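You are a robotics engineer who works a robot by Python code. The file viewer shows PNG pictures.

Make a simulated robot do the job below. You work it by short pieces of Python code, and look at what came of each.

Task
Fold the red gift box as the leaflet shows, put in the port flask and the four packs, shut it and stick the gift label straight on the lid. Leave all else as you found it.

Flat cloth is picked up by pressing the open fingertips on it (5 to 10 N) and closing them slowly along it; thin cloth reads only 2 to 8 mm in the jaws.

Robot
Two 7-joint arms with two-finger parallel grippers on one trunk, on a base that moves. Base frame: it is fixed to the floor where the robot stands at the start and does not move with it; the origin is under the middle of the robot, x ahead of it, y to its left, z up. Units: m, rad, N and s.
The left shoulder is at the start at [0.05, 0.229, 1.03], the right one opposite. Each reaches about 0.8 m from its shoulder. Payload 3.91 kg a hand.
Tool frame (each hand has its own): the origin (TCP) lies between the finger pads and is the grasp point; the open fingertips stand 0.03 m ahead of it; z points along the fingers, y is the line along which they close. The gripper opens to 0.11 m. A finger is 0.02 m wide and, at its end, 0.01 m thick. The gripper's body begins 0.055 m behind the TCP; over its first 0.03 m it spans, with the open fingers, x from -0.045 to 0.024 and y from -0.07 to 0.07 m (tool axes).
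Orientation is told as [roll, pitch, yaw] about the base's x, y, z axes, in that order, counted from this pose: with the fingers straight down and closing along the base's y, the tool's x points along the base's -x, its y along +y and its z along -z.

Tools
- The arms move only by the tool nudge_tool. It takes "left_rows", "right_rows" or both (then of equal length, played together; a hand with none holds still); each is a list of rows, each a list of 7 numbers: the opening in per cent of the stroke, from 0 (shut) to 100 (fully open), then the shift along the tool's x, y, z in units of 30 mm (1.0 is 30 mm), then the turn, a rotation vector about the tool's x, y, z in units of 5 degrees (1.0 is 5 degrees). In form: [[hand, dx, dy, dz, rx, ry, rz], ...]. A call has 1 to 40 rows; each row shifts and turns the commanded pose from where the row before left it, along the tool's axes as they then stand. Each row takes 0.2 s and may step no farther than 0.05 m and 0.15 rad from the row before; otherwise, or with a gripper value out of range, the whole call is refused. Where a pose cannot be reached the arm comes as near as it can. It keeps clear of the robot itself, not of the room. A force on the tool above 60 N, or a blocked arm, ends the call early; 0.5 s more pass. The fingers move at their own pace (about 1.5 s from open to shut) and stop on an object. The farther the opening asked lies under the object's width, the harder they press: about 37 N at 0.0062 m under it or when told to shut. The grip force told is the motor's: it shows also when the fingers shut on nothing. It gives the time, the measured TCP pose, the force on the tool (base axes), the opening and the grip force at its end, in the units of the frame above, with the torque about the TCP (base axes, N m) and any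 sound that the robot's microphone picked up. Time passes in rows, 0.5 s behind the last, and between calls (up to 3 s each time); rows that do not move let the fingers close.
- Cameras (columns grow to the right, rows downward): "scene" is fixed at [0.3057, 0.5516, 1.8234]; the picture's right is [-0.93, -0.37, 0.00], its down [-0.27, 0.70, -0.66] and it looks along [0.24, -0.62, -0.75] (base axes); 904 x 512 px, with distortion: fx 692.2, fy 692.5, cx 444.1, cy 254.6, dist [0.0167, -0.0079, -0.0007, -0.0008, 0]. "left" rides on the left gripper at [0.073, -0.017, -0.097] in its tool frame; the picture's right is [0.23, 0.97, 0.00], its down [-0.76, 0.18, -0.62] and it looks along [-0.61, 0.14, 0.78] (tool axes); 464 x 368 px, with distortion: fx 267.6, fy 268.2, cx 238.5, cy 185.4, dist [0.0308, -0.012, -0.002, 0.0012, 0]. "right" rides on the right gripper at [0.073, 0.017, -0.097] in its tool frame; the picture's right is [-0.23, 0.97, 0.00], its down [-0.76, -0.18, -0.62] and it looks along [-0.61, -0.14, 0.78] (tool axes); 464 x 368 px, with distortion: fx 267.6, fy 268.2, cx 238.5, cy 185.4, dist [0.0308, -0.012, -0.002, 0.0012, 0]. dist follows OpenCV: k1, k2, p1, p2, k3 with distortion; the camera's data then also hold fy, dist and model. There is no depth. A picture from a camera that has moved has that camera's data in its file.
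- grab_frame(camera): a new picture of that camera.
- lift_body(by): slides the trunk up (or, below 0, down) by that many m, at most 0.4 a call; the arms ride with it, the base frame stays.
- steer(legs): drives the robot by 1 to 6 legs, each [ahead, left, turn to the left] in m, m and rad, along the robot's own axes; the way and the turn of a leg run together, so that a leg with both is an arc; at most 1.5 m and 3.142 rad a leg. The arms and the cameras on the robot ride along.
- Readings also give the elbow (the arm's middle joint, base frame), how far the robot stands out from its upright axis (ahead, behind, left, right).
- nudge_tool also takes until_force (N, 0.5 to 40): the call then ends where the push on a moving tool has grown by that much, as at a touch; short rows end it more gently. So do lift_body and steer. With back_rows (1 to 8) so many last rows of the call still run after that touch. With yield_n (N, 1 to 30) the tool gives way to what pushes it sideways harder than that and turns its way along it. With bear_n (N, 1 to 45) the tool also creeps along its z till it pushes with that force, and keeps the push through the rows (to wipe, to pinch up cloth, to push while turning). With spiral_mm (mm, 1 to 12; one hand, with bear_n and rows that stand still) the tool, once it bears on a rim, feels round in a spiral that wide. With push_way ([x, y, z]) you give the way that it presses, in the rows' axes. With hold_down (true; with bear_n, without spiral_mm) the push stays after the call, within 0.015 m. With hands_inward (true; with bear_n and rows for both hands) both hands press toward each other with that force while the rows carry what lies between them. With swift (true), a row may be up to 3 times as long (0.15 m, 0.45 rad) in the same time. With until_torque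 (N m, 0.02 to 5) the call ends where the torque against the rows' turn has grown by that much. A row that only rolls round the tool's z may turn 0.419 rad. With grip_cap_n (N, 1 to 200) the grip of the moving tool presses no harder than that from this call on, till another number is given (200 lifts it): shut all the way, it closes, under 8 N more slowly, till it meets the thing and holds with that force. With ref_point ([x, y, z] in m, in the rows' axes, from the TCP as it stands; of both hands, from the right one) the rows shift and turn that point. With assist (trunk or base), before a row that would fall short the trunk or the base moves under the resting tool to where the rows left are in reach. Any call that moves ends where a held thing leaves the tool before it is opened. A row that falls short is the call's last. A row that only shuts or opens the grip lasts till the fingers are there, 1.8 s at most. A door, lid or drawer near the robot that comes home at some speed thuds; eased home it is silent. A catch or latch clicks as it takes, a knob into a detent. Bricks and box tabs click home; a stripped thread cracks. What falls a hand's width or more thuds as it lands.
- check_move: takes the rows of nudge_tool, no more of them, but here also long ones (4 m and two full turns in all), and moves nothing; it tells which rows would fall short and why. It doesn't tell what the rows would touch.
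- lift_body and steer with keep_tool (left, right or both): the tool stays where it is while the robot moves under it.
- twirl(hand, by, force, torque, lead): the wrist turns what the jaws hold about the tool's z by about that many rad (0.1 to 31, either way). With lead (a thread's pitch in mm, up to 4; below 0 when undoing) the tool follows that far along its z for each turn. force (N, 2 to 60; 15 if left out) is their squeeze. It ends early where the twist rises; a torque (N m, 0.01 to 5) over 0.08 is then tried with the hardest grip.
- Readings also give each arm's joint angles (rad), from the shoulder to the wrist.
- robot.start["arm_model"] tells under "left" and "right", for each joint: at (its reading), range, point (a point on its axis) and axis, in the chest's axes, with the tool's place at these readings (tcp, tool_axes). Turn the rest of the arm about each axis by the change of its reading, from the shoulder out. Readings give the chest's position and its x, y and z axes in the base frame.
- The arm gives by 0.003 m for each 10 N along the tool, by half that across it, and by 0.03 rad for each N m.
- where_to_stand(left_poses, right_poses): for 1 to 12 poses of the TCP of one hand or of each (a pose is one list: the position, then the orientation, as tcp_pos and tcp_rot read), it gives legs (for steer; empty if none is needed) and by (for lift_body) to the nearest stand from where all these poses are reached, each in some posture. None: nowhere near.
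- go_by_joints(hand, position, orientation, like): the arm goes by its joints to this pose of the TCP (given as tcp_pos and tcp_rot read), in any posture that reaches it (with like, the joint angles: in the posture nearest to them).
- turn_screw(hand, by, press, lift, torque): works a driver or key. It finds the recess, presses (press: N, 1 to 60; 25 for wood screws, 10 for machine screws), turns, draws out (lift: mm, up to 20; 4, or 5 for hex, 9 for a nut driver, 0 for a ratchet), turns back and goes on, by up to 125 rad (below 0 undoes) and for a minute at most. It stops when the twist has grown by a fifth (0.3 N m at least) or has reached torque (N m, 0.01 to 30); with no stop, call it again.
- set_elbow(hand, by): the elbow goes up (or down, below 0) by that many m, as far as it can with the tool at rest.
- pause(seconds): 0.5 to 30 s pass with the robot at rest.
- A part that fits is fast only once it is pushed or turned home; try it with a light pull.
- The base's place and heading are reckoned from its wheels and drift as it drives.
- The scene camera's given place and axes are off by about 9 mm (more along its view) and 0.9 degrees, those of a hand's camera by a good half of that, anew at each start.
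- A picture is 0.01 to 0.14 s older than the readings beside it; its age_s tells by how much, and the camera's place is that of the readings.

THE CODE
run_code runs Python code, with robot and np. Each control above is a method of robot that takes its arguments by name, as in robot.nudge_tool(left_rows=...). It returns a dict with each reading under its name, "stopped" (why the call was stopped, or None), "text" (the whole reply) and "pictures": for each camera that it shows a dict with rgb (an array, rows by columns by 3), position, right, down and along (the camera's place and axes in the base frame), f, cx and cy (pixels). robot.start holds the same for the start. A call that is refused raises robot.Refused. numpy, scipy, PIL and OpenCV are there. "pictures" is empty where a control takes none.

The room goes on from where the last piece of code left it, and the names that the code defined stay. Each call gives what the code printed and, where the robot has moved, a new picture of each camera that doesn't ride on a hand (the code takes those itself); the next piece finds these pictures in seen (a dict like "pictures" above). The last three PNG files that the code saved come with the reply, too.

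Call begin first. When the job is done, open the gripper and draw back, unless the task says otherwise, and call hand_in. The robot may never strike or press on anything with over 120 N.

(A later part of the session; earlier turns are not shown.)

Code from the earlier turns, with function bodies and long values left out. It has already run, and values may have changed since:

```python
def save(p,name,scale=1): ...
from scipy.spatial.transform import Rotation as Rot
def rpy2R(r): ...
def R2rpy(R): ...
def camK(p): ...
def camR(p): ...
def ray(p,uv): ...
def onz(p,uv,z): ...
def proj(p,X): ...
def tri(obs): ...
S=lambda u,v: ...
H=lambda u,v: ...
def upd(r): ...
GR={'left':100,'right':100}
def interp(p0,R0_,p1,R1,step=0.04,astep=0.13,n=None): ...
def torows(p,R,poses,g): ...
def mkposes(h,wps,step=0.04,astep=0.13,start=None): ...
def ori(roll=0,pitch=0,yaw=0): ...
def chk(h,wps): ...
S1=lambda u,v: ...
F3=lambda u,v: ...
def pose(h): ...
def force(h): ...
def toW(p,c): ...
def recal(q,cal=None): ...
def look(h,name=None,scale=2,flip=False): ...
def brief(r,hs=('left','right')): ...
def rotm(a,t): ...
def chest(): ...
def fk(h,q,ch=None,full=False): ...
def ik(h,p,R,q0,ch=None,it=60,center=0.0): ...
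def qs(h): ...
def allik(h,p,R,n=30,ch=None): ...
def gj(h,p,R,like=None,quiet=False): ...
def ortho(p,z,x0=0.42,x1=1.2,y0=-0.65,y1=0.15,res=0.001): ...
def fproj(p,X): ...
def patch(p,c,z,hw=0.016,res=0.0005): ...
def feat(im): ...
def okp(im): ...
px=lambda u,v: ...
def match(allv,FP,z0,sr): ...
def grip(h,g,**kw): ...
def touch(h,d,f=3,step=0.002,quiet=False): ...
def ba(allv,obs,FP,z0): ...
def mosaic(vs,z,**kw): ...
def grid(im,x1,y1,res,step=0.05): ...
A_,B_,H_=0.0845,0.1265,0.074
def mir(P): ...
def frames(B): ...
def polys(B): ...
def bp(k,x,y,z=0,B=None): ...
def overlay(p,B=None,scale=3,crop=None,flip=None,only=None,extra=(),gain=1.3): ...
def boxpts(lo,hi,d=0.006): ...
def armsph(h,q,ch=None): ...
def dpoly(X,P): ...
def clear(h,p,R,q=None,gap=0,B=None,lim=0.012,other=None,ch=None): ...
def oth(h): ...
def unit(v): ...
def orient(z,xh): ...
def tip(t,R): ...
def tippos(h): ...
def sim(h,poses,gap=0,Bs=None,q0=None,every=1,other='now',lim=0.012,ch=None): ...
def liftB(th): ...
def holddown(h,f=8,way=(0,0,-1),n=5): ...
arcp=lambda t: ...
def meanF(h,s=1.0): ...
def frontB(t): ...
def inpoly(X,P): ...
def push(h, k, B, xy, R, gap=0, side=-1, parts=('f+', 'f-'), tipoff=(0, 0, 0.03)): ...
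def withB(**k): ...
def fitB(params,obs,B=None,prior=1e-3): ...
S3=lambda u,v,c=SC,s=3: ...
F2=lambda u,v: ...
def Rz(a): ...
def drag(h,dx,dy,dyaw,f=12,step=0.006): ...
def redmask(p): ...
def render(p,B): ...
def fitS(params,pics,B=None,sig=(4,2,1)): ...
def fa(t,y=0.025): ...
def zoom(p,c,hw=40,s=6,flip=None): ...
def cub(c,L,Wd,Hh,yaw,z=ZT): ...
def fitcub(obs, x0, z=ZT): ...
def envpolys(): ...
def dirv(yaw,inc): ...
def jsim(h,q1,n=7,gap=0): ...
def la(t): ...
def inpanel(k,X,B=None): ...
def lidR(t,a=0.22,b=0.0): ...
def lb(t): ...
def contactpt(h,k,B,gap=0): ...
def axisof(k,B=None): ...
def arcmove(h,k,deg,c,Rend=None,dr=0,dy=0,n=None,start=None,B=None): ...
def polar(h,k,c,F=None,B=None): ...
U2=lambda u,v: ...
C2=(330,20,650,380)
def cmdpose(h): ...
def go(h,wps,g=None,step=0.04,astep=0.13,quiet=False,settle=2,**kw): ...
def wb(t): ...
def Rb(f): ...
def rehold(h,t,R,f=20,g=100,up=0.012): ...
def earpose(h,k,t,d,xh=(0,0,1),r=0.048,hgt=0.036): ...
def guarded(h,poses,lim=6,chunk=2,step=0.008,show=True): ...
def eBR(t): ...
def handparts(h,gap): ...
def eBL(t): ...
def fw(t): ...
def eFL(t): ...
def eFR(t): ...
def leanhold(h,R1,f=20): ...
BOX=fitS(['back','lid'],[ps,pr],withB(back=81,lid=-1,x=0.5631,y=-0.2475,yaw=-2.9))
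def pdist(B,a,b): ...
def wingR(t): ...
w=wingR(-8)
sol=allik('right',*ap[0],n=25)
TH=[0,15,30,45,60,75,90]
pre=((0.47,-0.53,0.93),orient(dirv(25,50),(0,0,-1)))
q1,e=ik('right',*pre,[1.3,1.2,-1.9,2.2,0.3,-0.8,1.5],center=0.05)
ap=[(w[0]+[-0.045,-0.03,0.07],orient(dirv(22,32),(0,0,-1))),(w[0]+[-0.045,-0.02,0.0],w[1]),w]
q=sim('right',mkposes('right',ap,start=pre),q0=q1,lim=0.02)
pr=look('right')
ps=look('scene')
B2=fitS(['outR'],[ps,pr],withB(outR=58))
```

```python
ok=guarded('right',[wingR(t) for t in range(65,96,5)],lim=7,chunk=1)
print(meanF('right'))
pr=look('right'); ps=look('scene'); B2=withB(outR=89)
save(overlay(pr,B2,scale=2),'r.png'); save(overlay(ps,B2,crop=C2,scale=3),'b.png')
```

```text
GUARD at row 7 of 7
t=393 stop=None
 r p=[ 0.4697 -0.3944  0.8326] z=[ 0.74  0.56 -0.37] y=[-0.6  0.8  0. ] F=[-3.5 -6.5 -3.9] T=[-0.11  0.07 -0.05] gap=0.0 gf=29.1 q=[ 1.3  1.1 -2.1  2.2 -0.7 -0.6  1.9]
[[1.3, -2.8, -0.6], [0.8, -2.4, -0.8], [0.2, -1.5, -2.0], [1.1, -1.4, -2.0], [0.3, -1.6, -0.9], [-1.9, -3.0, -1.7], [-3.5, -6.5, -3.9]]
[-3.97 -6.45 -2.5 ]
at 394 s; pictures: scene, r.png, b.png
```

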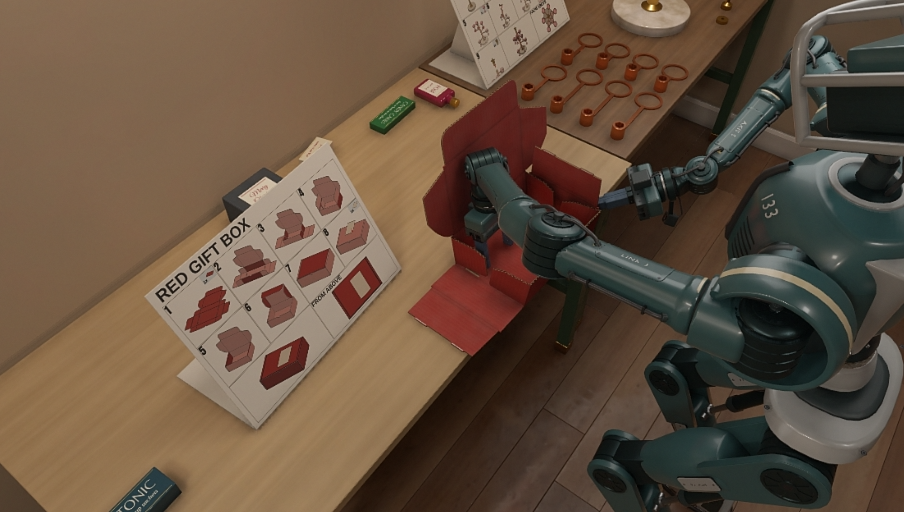

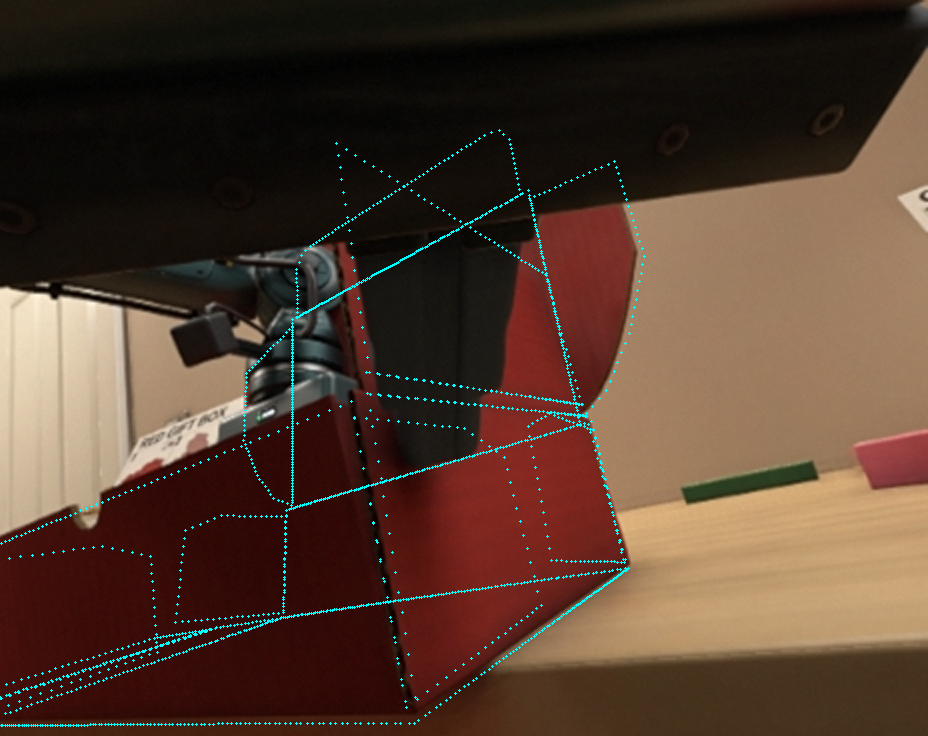

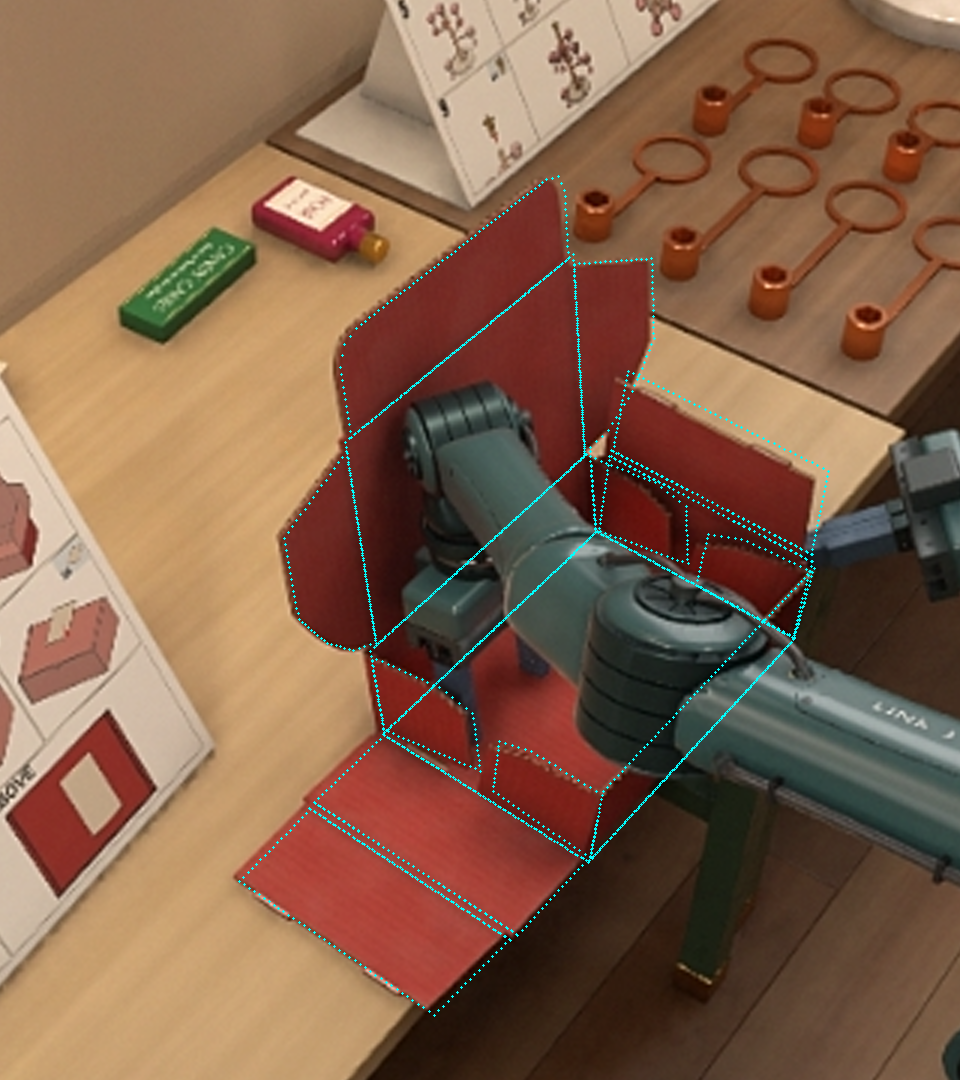

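```python
go('right',[wingR(t) for t in (85,70,55,42)]+[(wingR(42)[0]+[-0.02,-0.04,0],None)],step=0.012,quiet=True)
pr=look('right'); ps=look('scene'); BOX=fitS(['x','y','yaw','back','outR'],[ps,pr],withB(outR=58))
save(overlay(pr,scale=2),'r.png'); save(overlay(ps,crop=C2,scale=3),'b.png')
```

```text
{'x': 0.5643, 'y': -0.2469, 'yaw': -2.6, 'back': 78.9, 'outR': 62.5} info [3.4 2.9 3.6 9.2 4. ]
at 396 s; pictures: scene, r.png, b.png
```

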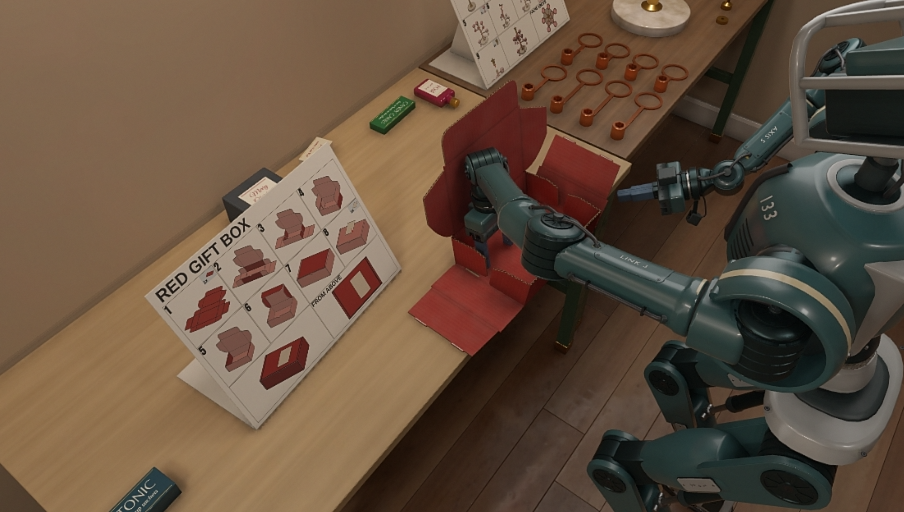

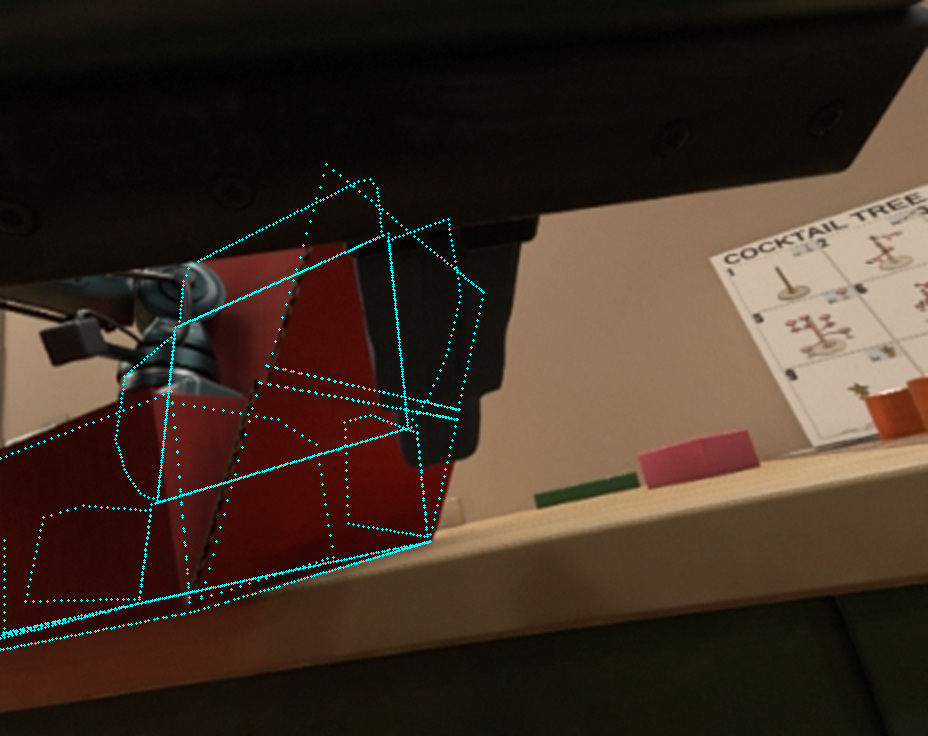

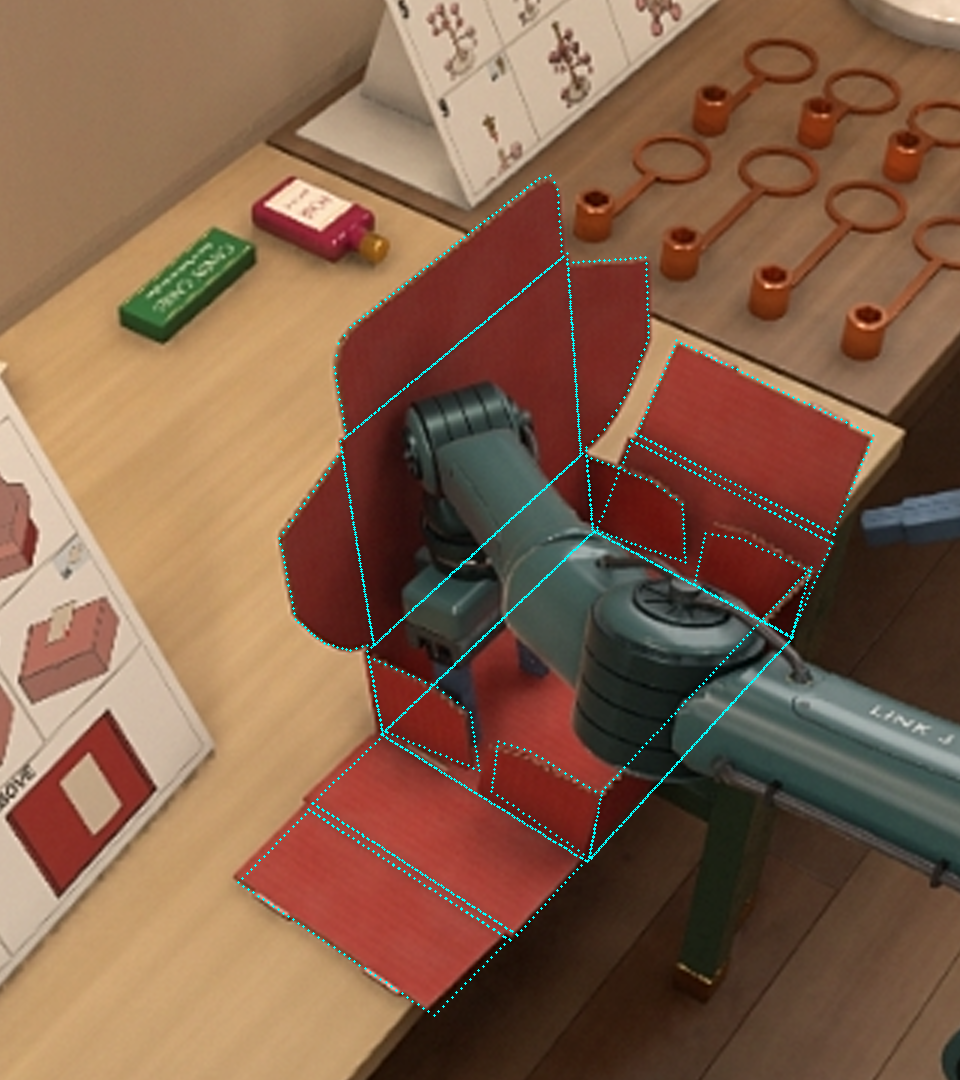

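```python
def rollB(n,a,b): return withB(**{'out'+n:a,'sp'+n:b/2,'in'+n:b/2})
def rollpose(h,n,a,b,gap=0.064,s=0.055,tilt=None,x=-0.006):
    sg=1 if n=='R' else -1   # +1: inward is +y
    if tilt is None: tilt=float(np.clip((115-a-b)*0.55,0,28))
    R=Rz(BOX['yaw'])@ori(sg*tilt,0,0)
    return push(h,'in'+n,rollB(n,a,b),(x,-sg*(B_+0.0805+s)),R,gap,parts=('f+' if sg>0 else 'f-',),tipoff=(0,sg*(gap/2+0.005),0.03))
SCH=[(54,0),(63,0),(70,8),(77,16),(84,24),(89,32),(90,45),(90,60),(90,75),(90,90),(90,105)]
w=rollpose('right','R',54,0)
ap=[((0.46,-0.53,0.88),orient(dirv(25,50),(0,0,-1))),(w[0]+[-0.03,-0.05,0.03],w[1]),w]
q=sim('right',mkposes('right',ap),gap=0.064,every=3)
q=sim('right',[rollpose('right','R',*s) for s in SCH],gap=0.064,Bs=[rollB('R',max(63,s[0]),s[1]) for s in SCH],q0=q)
chk('right',ap+[rollpose('right','R',*s) for s in SCH])
```

```text
0 [ 0.45  -0.49   0.823]  j4 0.22 {}
3 [ 0.46 -0.53  0.88]  j4 0.18 {}
6 [ 0.484 -0.541  0.891]  j4 0.41 {}
9 [ 0.508 -0.552  0.901]  j4 0.73 {}
12 [ 0.547 -0.506  0.875]  j6 0.80 {}
0 [ 0.547 -0.506  0.875]  j6 0.79 {}
1 [ 0.547 -0.486  0.888]  j6 0.78 {'f+:inR': 1}
2 [ 0.549 -0.462  0.905]  j6 0.69 {'f+:inR': 1}
3 [ 0.55  -0.436  0.916]  j6 0.59 {'f+:inR': 1}
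4 [ 0.551 -0.407  0.923]  j6 0.49 {'f+:inR': 1}
5 [ 0.552 -0.386  0.921]  j6 0.46 {'f+:inR': 1}
6 [ 0.553 -0.372  0.913]  j6 0.48 {'f+:inR': 1}
7 [ 0.553 -0.361  0.901]  j6 0.50 {'f+:inR': 1}
8 [ 0.553 -0.354  0.887]  j6 0.52 {'f+:inR': 1}
9 [ 0.554 -0.351  0.871]  j6 0.55 {'f+:inR': 1, 'f-:outR': 11, 'f-:spR': 11}
10 [ 0.554 -0.352  0.857]  j6 0.57 {'f+:inR': 1, 'f-:outR': 11, 'f-:spR': 11, 'other': 49}
27 every row is in reach
at 396 s; pictures: scene
```

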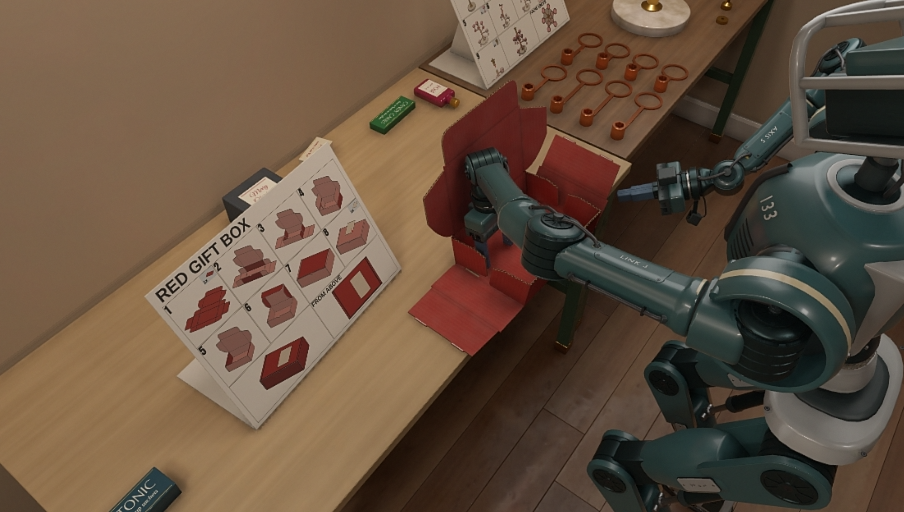

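```python
go('right',ap[:1],quiet=True); go('right',ap[1:],g=58,step=0.025)
pr=look('right'); save(overlay(pr,scale=2),'a.png')
ok=guarded('right',[rollpose('right','R',*s) for s in SCH[1:6]],lim=6,chunk=2)
pr=look('right'); ps=look('scene'); B2=rollB('R',89,32)
save(overlay(pr,B2,scale=2),'r.png'); save(overlay(ps,B2,crop=C2,scale=3),'b.png')
```

```text
t=401 stop=None
 r p=[ 0.5474 -0.5057  0.8783] z=[ 0.02  0.48 -0.88] y=[0.03 0.88 0.48] F=[ 0.3 -0.3  0. ] T=[-0.01 -0.02 -0.03] gap=0.0633 gf=0.0 q=[ 1.7  1.  -2.   1.6  2.1 -1.   0.4]
[[0.5, -0.6, 0.4], [-0.9, -0.0, 0.1], [0.4, 0.6, -0.2], [0.6, 0.3, 0.4], [-0.1, -0.1, -0.4], [-0.6, -0.5, 0.1], [-0.2, -1.2, -0.3], [0.6, -1.1, 0.5], [-2.4, -2.7, 0.0]]
at 407 s; pictures: scene, a.png, r.png, b.png
```

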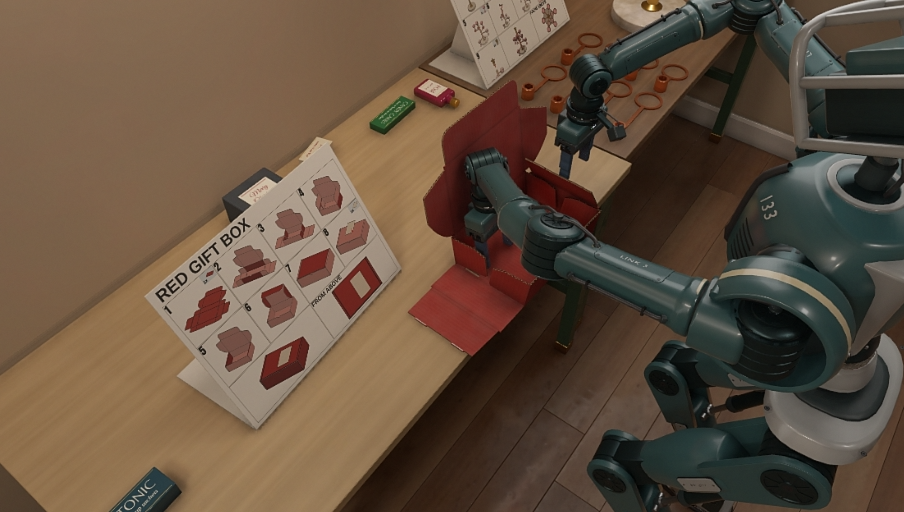

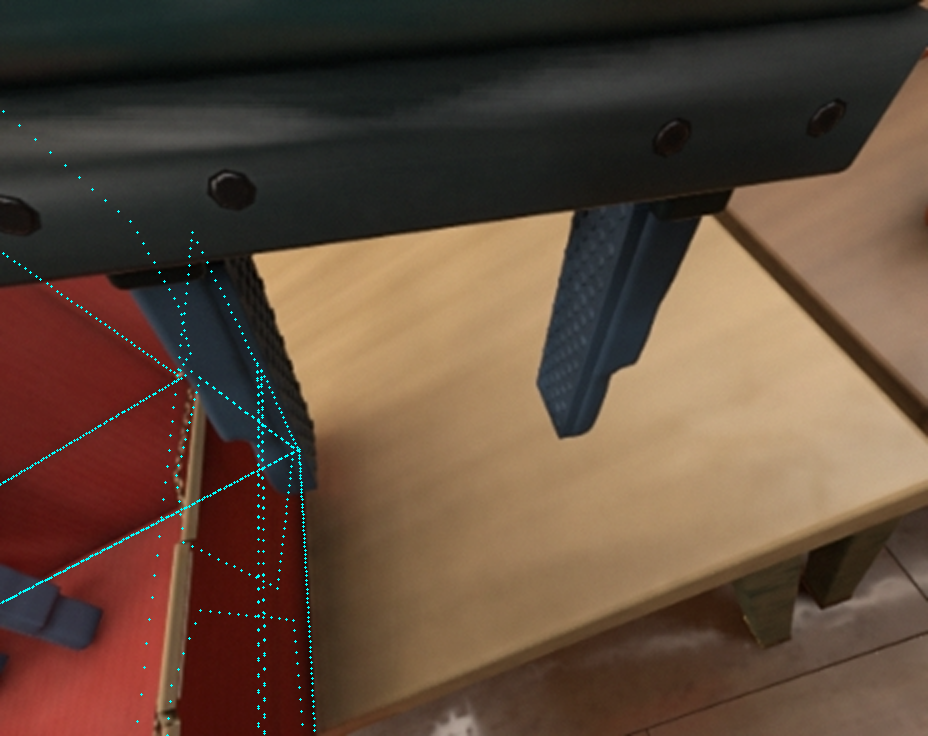

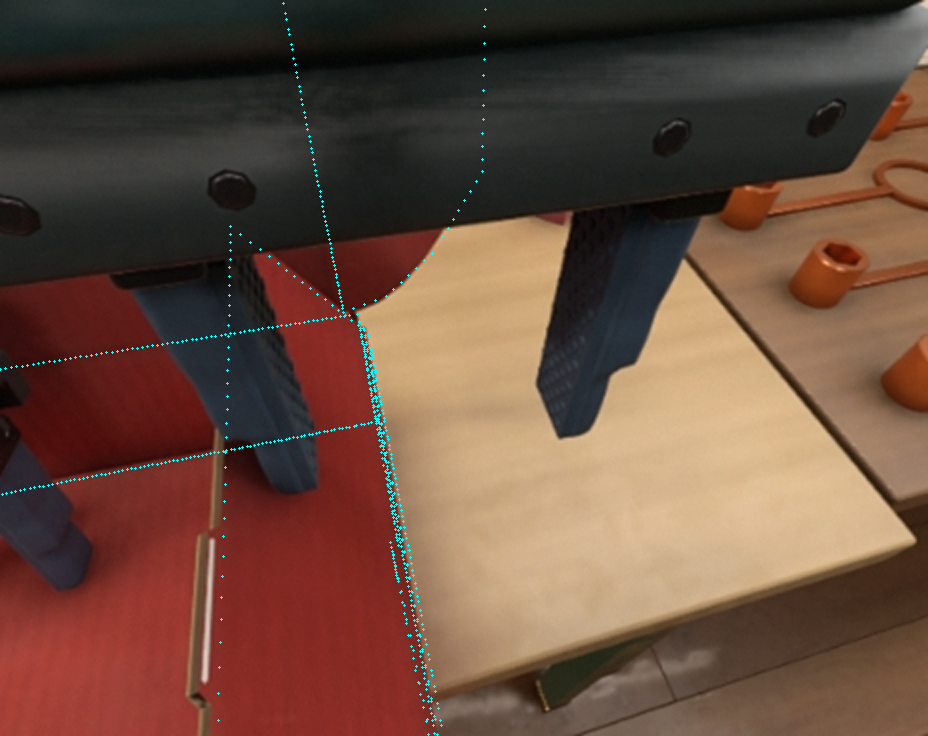

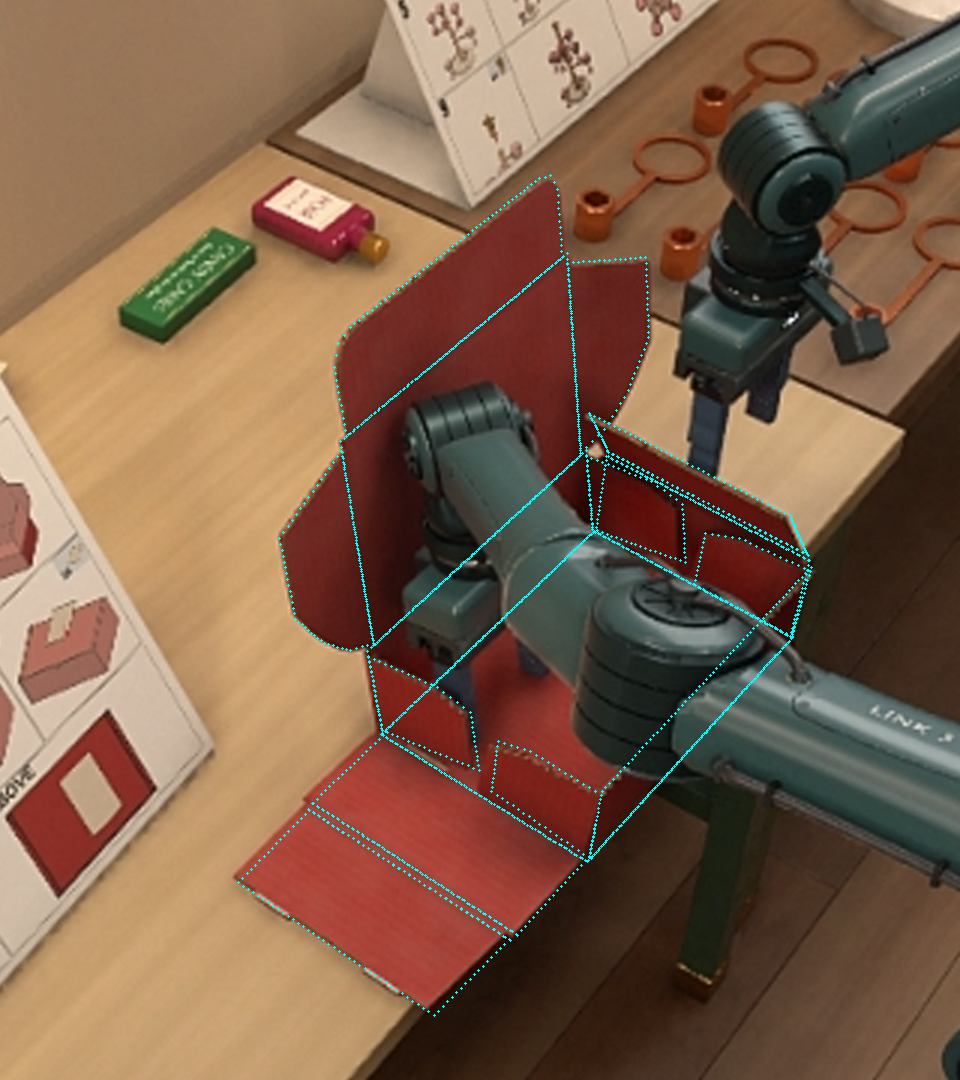

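```python
leanhold('left',Rz(BOX['yaw'])@ori(0,-3,0),22); BOX.update(back=87,lid=0.5)
ok=guarded('right',[rollpose('right','R',*s) for s in SCH[6:10]],lim=7,chunk=2)
pr=look('right'); ps=look('scene'); B2=rollB('R',90,90)
save(overlay(pr,B2,scale=2),'r.png'); save(overlay(ps,B2,crop=C2,scale=3),'b.png')
```

```text
t=410 stop=None
 l p=[ 0.5996 -0.1931  0.7937] z=[ 0.04 -0.   -1.  ] y=[ 0.05  1.   -0.  ] F=[-2.1  1.2 22.4] T=[ 0.15  0.24 -0.06] gap=0.0687 gf=0.0 q=[ 1.5  0.2 -2.   1.2 -1.5  1.2 -2.2]
[[-1.7, -3.2, -0.4], [-0.6, -2.8, 1.2], [0.0, -2.9, 1.7], [2.6, -0.8, 2.1], [1.6, -1.1, 1.4], [-1.4, -0.4, 1.5]]
at 414 s; pictures: scene, r.png, b.png
```

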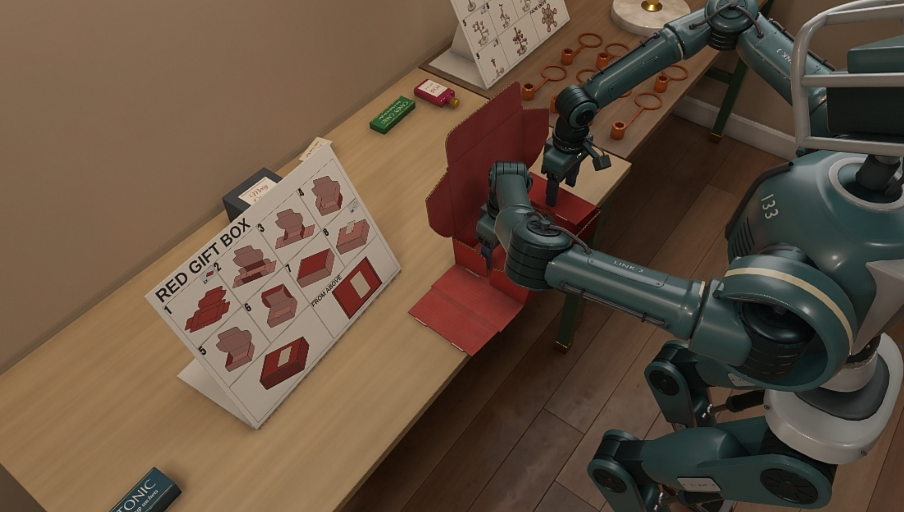

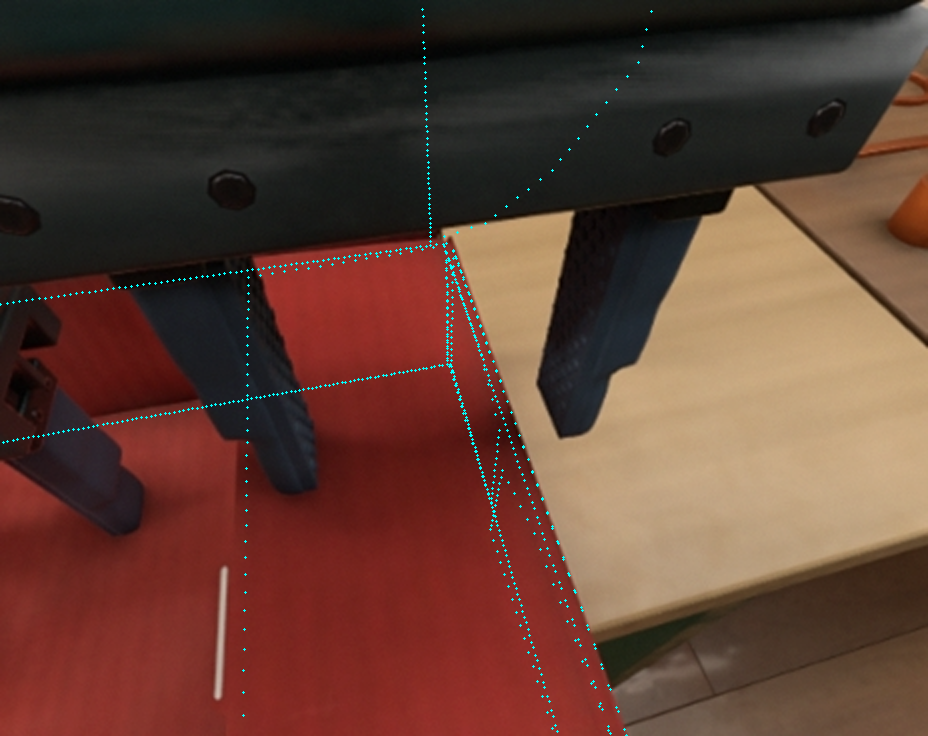

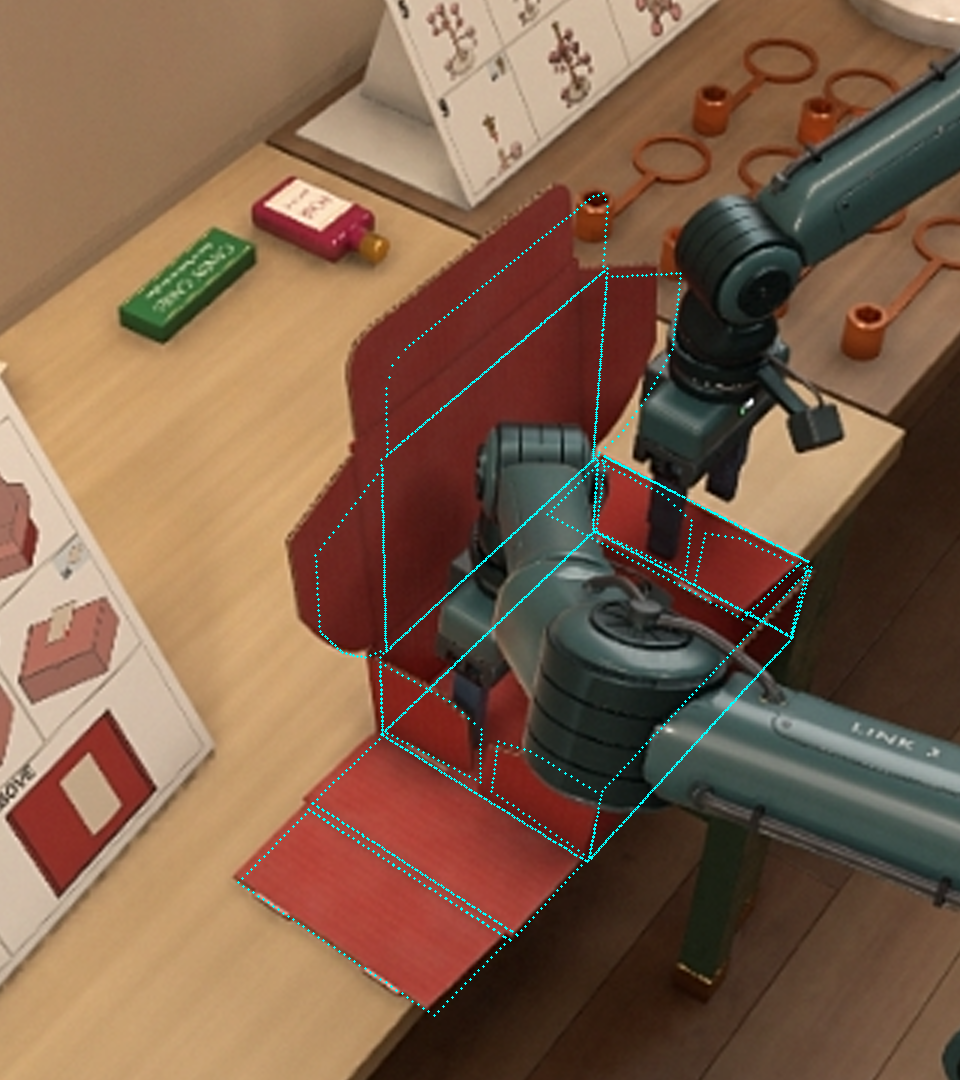

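```python
def rollstep(h,n,b,uo=0.004,s=0.055):
    sg=1 if n=='R' else -1; gap=0.05
    for _ in range(3):
        P=rollpose(h,n,90,b,gap,s); c=inpanel('base',P[0]); u_c=-sg*c[1]-B_
        gap=max(0.008,uo-(u_c-gap/2))
    P=rollpose(h,n,90,b,gap,s); return P,gap
def dostep(h,P,gap,n=3,**kw):
    GR[h]=min(100,gap/0.11*100); p,R=cmdpose(h); rows=torows(p,R,interp(p,R,*P,n=n),GR[h])+[[GR[h],0,0,0,0,0,0]]*2
    r=upd(robot.nudge_tool(**{h+'_rows':rows},**kw)); brief(r,[h]); return r
for b in (100,110,120,130):
    P,g=rollstep('right','R',b,uo=0.008 if b<115 else 0.005); print(b,round(g,4)); r=dostep('right',P,g)
    if np.linalg.norm(force('right'))>9: break
pr=look('right'); ps=look('scene'); B2=rollB('R',90,b)
save(overlay(pr,B2,scale=2),'r.png'); save(overlay(ps,B2,crop=C2,scale=3),'b.png')
```

```text
100 0.0621
t=416 stop=None
 r p=[ 0.5525 -0.3487  0.8611] z=[-0.  0. -1.] y=[0.05 1.   0.  ] F=[0.8 0.5 1.8] T=[ 0.08 -0.04 -0.03] gap=0.0624 gf=0.2 q=[ 1.8  0.4 -2.2  1.5  1.9 -1.1  1.1]
110 0.0605
t=417 stop=None
 r p=[ 0.5512 -0.3502  0.8509] z=[ 0.  0. -1.] y=[0.05 1.   0.  ] F=[-0.9  2.5  1.2] T=[0.09 0.05 0.01] gap=0.0603 gf=0.1 q=[ 1.8  0.4 -2.2  1.5  1.9 -1.1  1.1]
120 0.0546
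t=418 stop=None
 r p=[ 0.5568 -0.3525  0.8468] z=[-0.01  0.   -1.  ] y=[0.05 1.   0.  ] F=[-1.6  1.1  1.1] T=[0.04 0.   0.09] gap=0.0544 gf=0.7 q=[ 1.8  0.4 -2.2  1.5  1.9 -1.1  1.1]
130 0.0503
t=419 stop=None
 r p=[ 0.5532 -0.3516  0.8349] z=[ 0. -0. -1.] y=[ 0.05  1.   -0.  ] F=[0.9 0.4 1.9] T=[ 0.03 -0.06  0.  ] gap=0.0508 gf=0.5 q=[ 1.8  0.3 -2.2  1.5  1.8 -1.1  1.1]
at 419 s; pictures: scene, r.png, b.png
```

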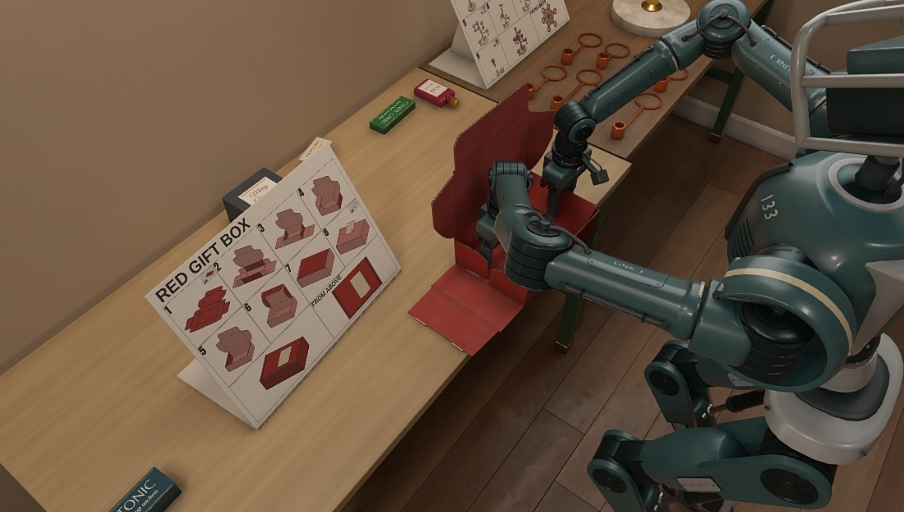

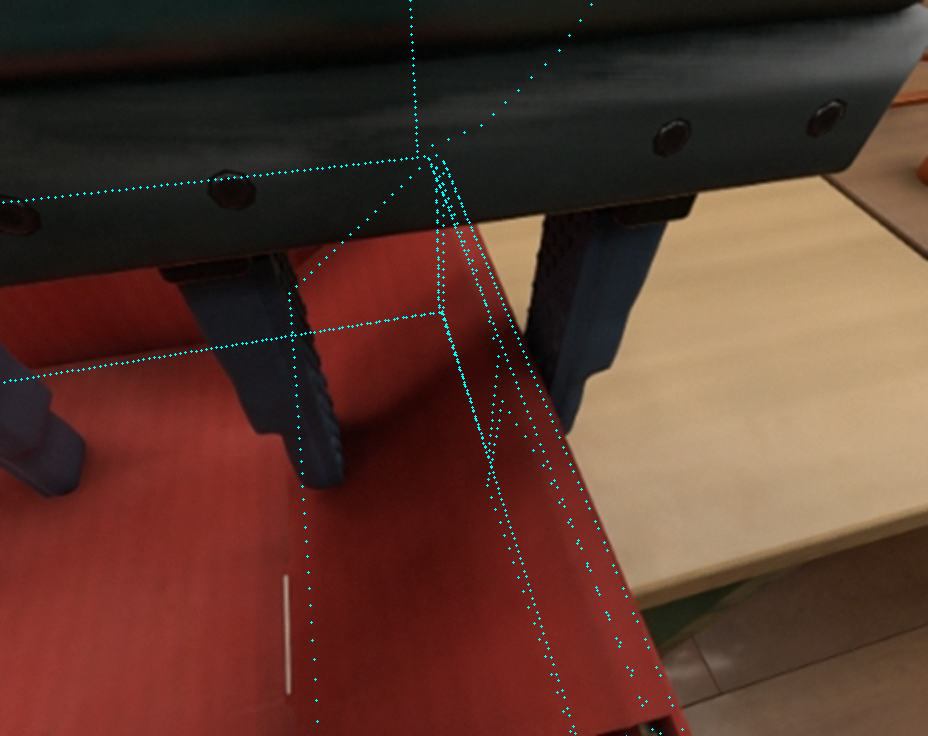

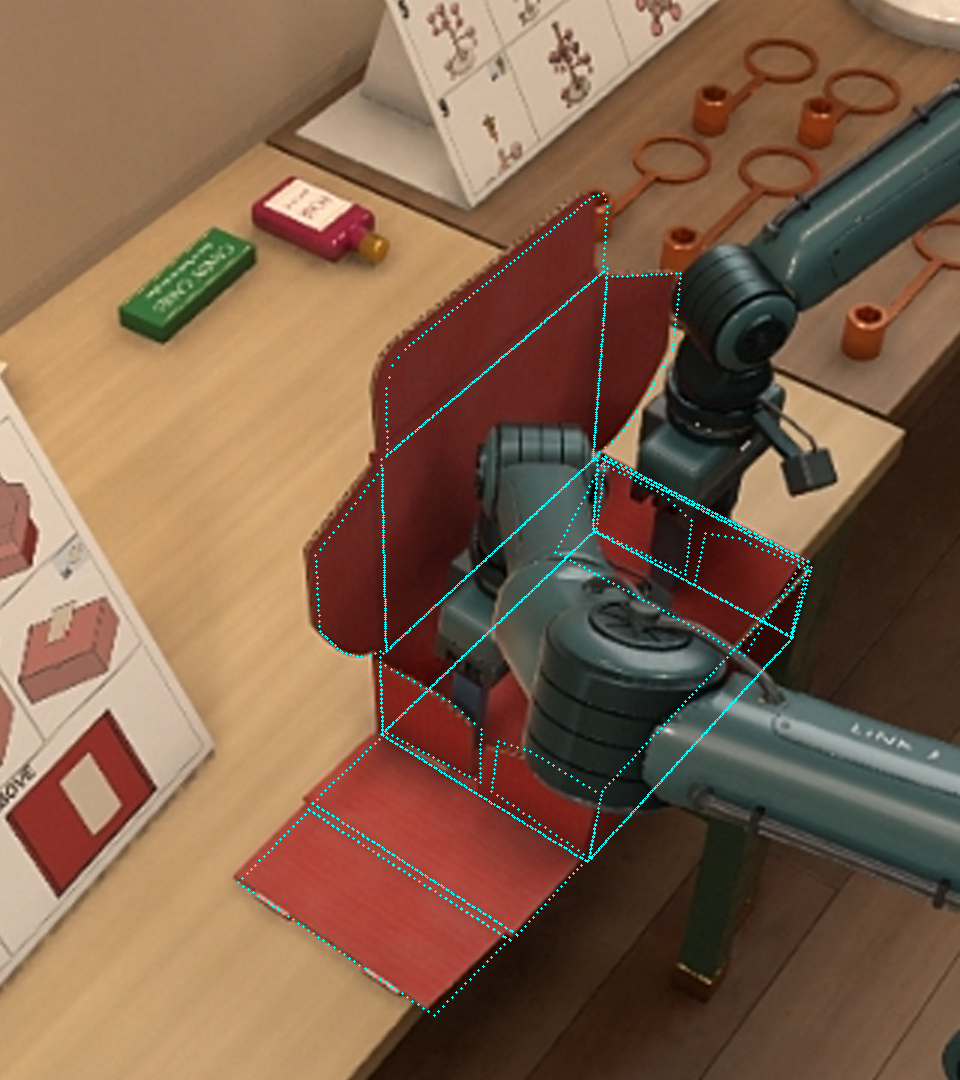

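```python
CMD={}
_cmdpose=cmdpose
def cmdpose(h):
    if h in CMD:
        p,R=pose(h); q,Q=CMD[h]
        if np.linalg.norm(p-q)<0.008 and np.linalg.norm(Rot.from_matrix(R.T@Q).as_rotvec())<0.04: return q,Q
    return _cmdpose(h)
_nudge=robot.nudge_tool
def send(h,rows,start,**kw):
    r=upd(robot.nudge_tool(**{h+'_rows':rows},**kw)); p,R=start
    for w_ in rows: p=p+R@np.array(w_[1:4])*0.03; R=R@Rot.from_rotvec(np.radians(5)*np.array(w_[4:7])).as_matrix()
    if r['stopped'] or 'out of reach' in r['text'] or 'bear_n' in kw or 'yield_n' in kw: CMD.pop(h,None)
    else: CMD[h]=(p,R)
    return r
def go(h,wps,g=None,step=0.04,astep=0.13,quiet=False,settle=2,**kw):
    if g is not None: GR[h]=g
    p,R=cmdpose(h); rows=torows(p,R,mkposes(h,wps,step,astep,start=(p,R)),GR[h])
    if 'until_force' not in kw: rows+=[[GR[h],0,0,0,0,0,0]]*settle
    st=(p,R)
    for i in range(0,len(rows),40):
        r=send(h,rows[i:i+40],st,**kw)
        if h not in CMD: break
        st=CMD[h]
    if not quiet or r['stopped'] or 'out of reach' in r['text']: brief(r,(h,))
    return r
def guarded(h,poses,lim=6,chunk=2,step=0.008,show=True):
    st=cmdpose(h); rows=torows(*st,mkposes(h,poses,step,0.1,start=st),GR[h]); log=[]
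    for i in range(0,len(rows),chunk):
        r=send(h,rows[i:i+chunk],st); F=force(h); log.append(np.round(F,1).tolist()); st=CMD.get(h)
        snd=[l for l in r['text'].split('\n') if any(w in l.lower() for w in('sound','click','heard','thud','crack'))]
        if snd: print(i,snd)
        if np.linalg.norm(F)>lim or st is None:
            print('GUARD at row',i+chunk,'of',len(rows)); brief(r,[h]); print(log); return False
    if show: print(log)
    return True
def dostep(h,P,gap,n=3,**kw):
    GR[h]=min(100,gap/0.11*100); st=cmdpose(h); r=send(h,torows(*st,interp(*st,*P,n=n),GR[h])+[[GR[h],0,0,0,0,0,0]]*2,st,**kw); brief(r,[h]); return r
_hd,_gj,_lh,_dr=holddown,gj,leanhold,drag
def holddown(h,*a,**k): CMD.pop(h,None); return _hd(h,*a,**k)
def gj(h,*a,**k): CMD.pop(h,None); return _gj(h,*a,**k)
def leanhold(h,*a,**k): CMD.pop(h,None); return _lh(h,*a,**k)
def drag(h,*a,**k): CMD.pop(h,None); return _dr(h,*a,**k)
for b in (140,150,160,168):
    P,g=rollstep('right','R',b,uo=0.003); print(b,round(g,4)); r=dostep('right',P,g)
    if np.linalg.norm(force('right'))>9 or r['right_finger_force']>12: break
pr=look('right'); B2=rollB('R',90,b)
save(overlay(pr,B2,scale=2,gain=1.8),'r.png'); pl=look('left'); save(overlay(pl,B2,scale=2,gain=1.8),'l.png')
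```

```text
140 0.0427
t=420 stop=None
 r p=[ 0.5521 -0.3542  0.8283] z=[ 0.  0. -1.] y=[0.05 1.   0.  ] F=[0.6 2.1 2.3] T=[ 0.09 -0.02  0.  ] gap=0.0429 gf=1.6 q=[ 1.8  0.3 -2.2  1.5  1.8 -1.   1.1]
150 0.0359
t=422 stop=stopped in row 5 (right hand): the held thing left the tool; the commanded pose is now the measured one
 r p=[ 0.5523 -0.3574  0.8235] z=[ 0.  0. -1.] y=[0.05 1.   0.  ] F=[-0.1  3.2  0.5] T=[ 0.07  0.04 -0.03] gap=0.0362 gf=2.0 q=[ 1.8  0.4 -2.2  1.5  1.8 -1.   1.1]
   stopped in row 5 (right hand): the held thing left the tool; the commanded pose is now the measured one
160 0.0281
t=423 stop=None
 r p=[ 0.5522 -0.3613  0.818 ] z=[ 0.  0. -1.] y=[0.05 1.   0.  ] F=[0.  2.3 3.2] T=[0.12 0.   0.  ] gap=0.028 gf=1.2 q=[ 1.8  0.4 -2.2  1.5  1.8 -1.   1.1]
168 0.0212
t=424 stop=None
 r p=[ 0.5521 -0.3637  0.8168] z=[ 0.    0.01 -1.  ] y=[0.05 1.   0.01] F=[-1.1  2.8  5.3] T=[ 0.42 -0.   -0.15] gap=0.0234 gf=16.0 q=[ 1.8  0.4 -2.2  1.5  1.8 -1.   1.1]
at 424 s; pictures: scene, r.png, l.png
```

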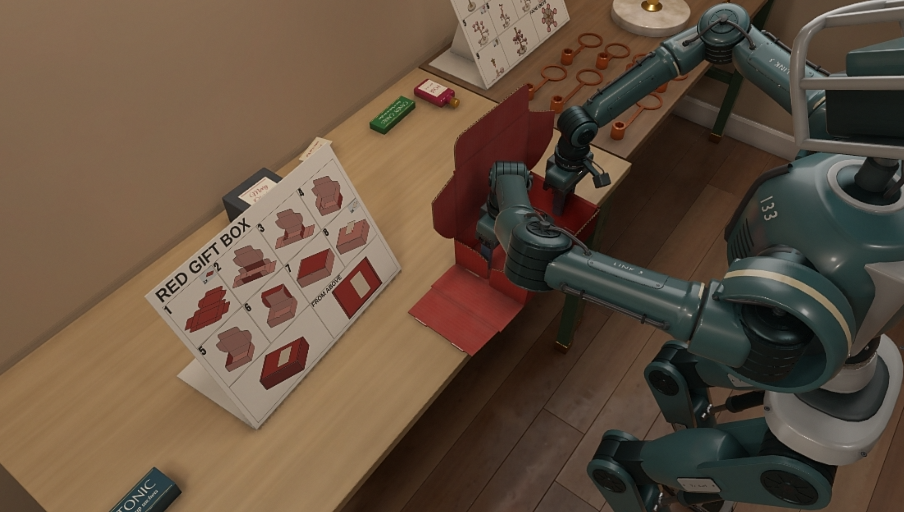

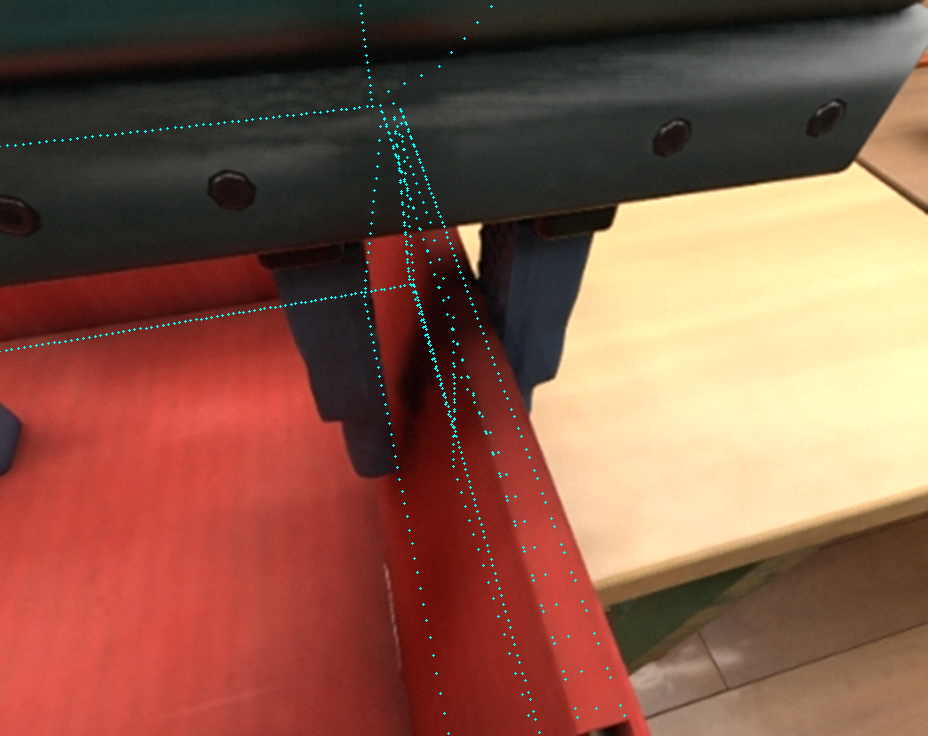

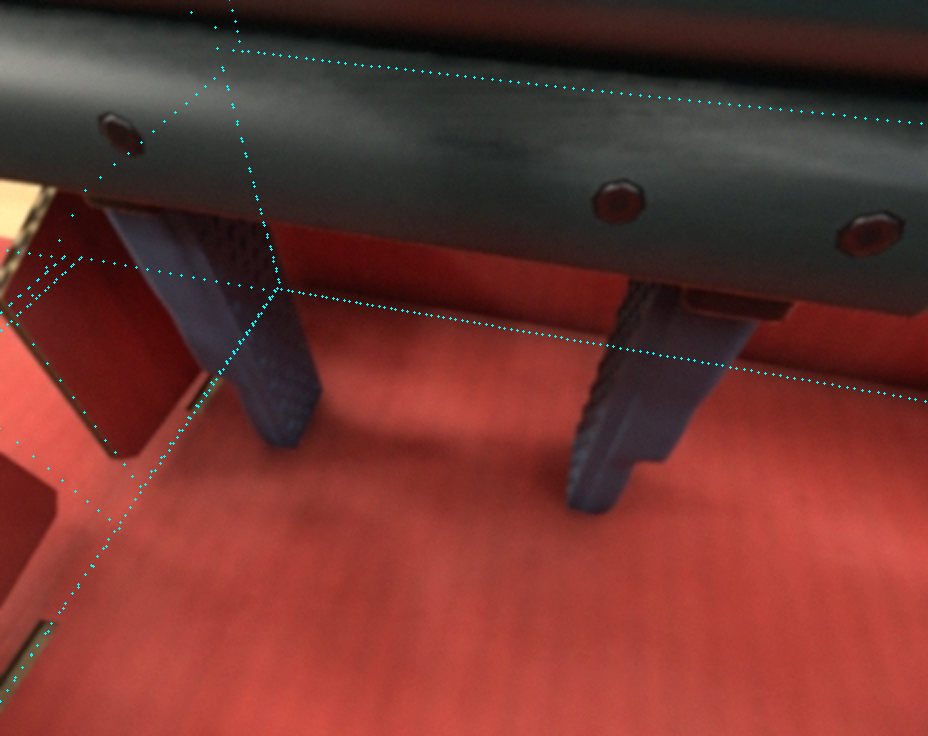

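```python
def sq(h,sg,gap,dz=0.0,uo=0.0015):
    p,R=cmdpose(h); c=inpanel('base',p); c[1]=-sg*(B_+uo-gap/2); c[2]+=dz
    Rb_,tb=frames(BOX)['base']; return dostep(h,(tb+Rb_@c,R),gap,n=2)
print(inpanel('base',pose('right')[0]))
for g,dz in((0.018,0.002),(0.0145,0.0),(0.011,0)):
    r=sq('right',1,g,dz,uo=0.002)
    if r['right_finger_force']>26: break
pr=look('right'); save(overlay(pr,rollB('R',90,178),scale=2,gain=1.8),'r.png')
```

```text
[-0.0069 -0.1173  0.0558]
t=425 stop=None
 r p=[ 0.5519 -0.3656  0.8185] z=[ 0.01  0.02 -1.  ] y=[0.05 1.   0.02] F=[-1.2  1.7  5.1] T=[ 0.64 -0.03 -0.05] gap=0.022 gf=23.3 q=[ 1.7  0.4 -2.2  1.5  1.8 -1.   1.1]
t=426 stop=None
 r p=[ 0.553  -0.3649  0.817 ] z=[ 0.    0.03 -1.  ] y=[0.05 1.   0.03] F=[-0.6  5.3  2.1] T=[ 0.79 -0.08 -0.01] gap=0.0205 gf=32.3 q=[ 1.7  0.4 -2.2  1.5  1.8 -1.   1.1]
at 426 s; pictures: scene, r.png
```

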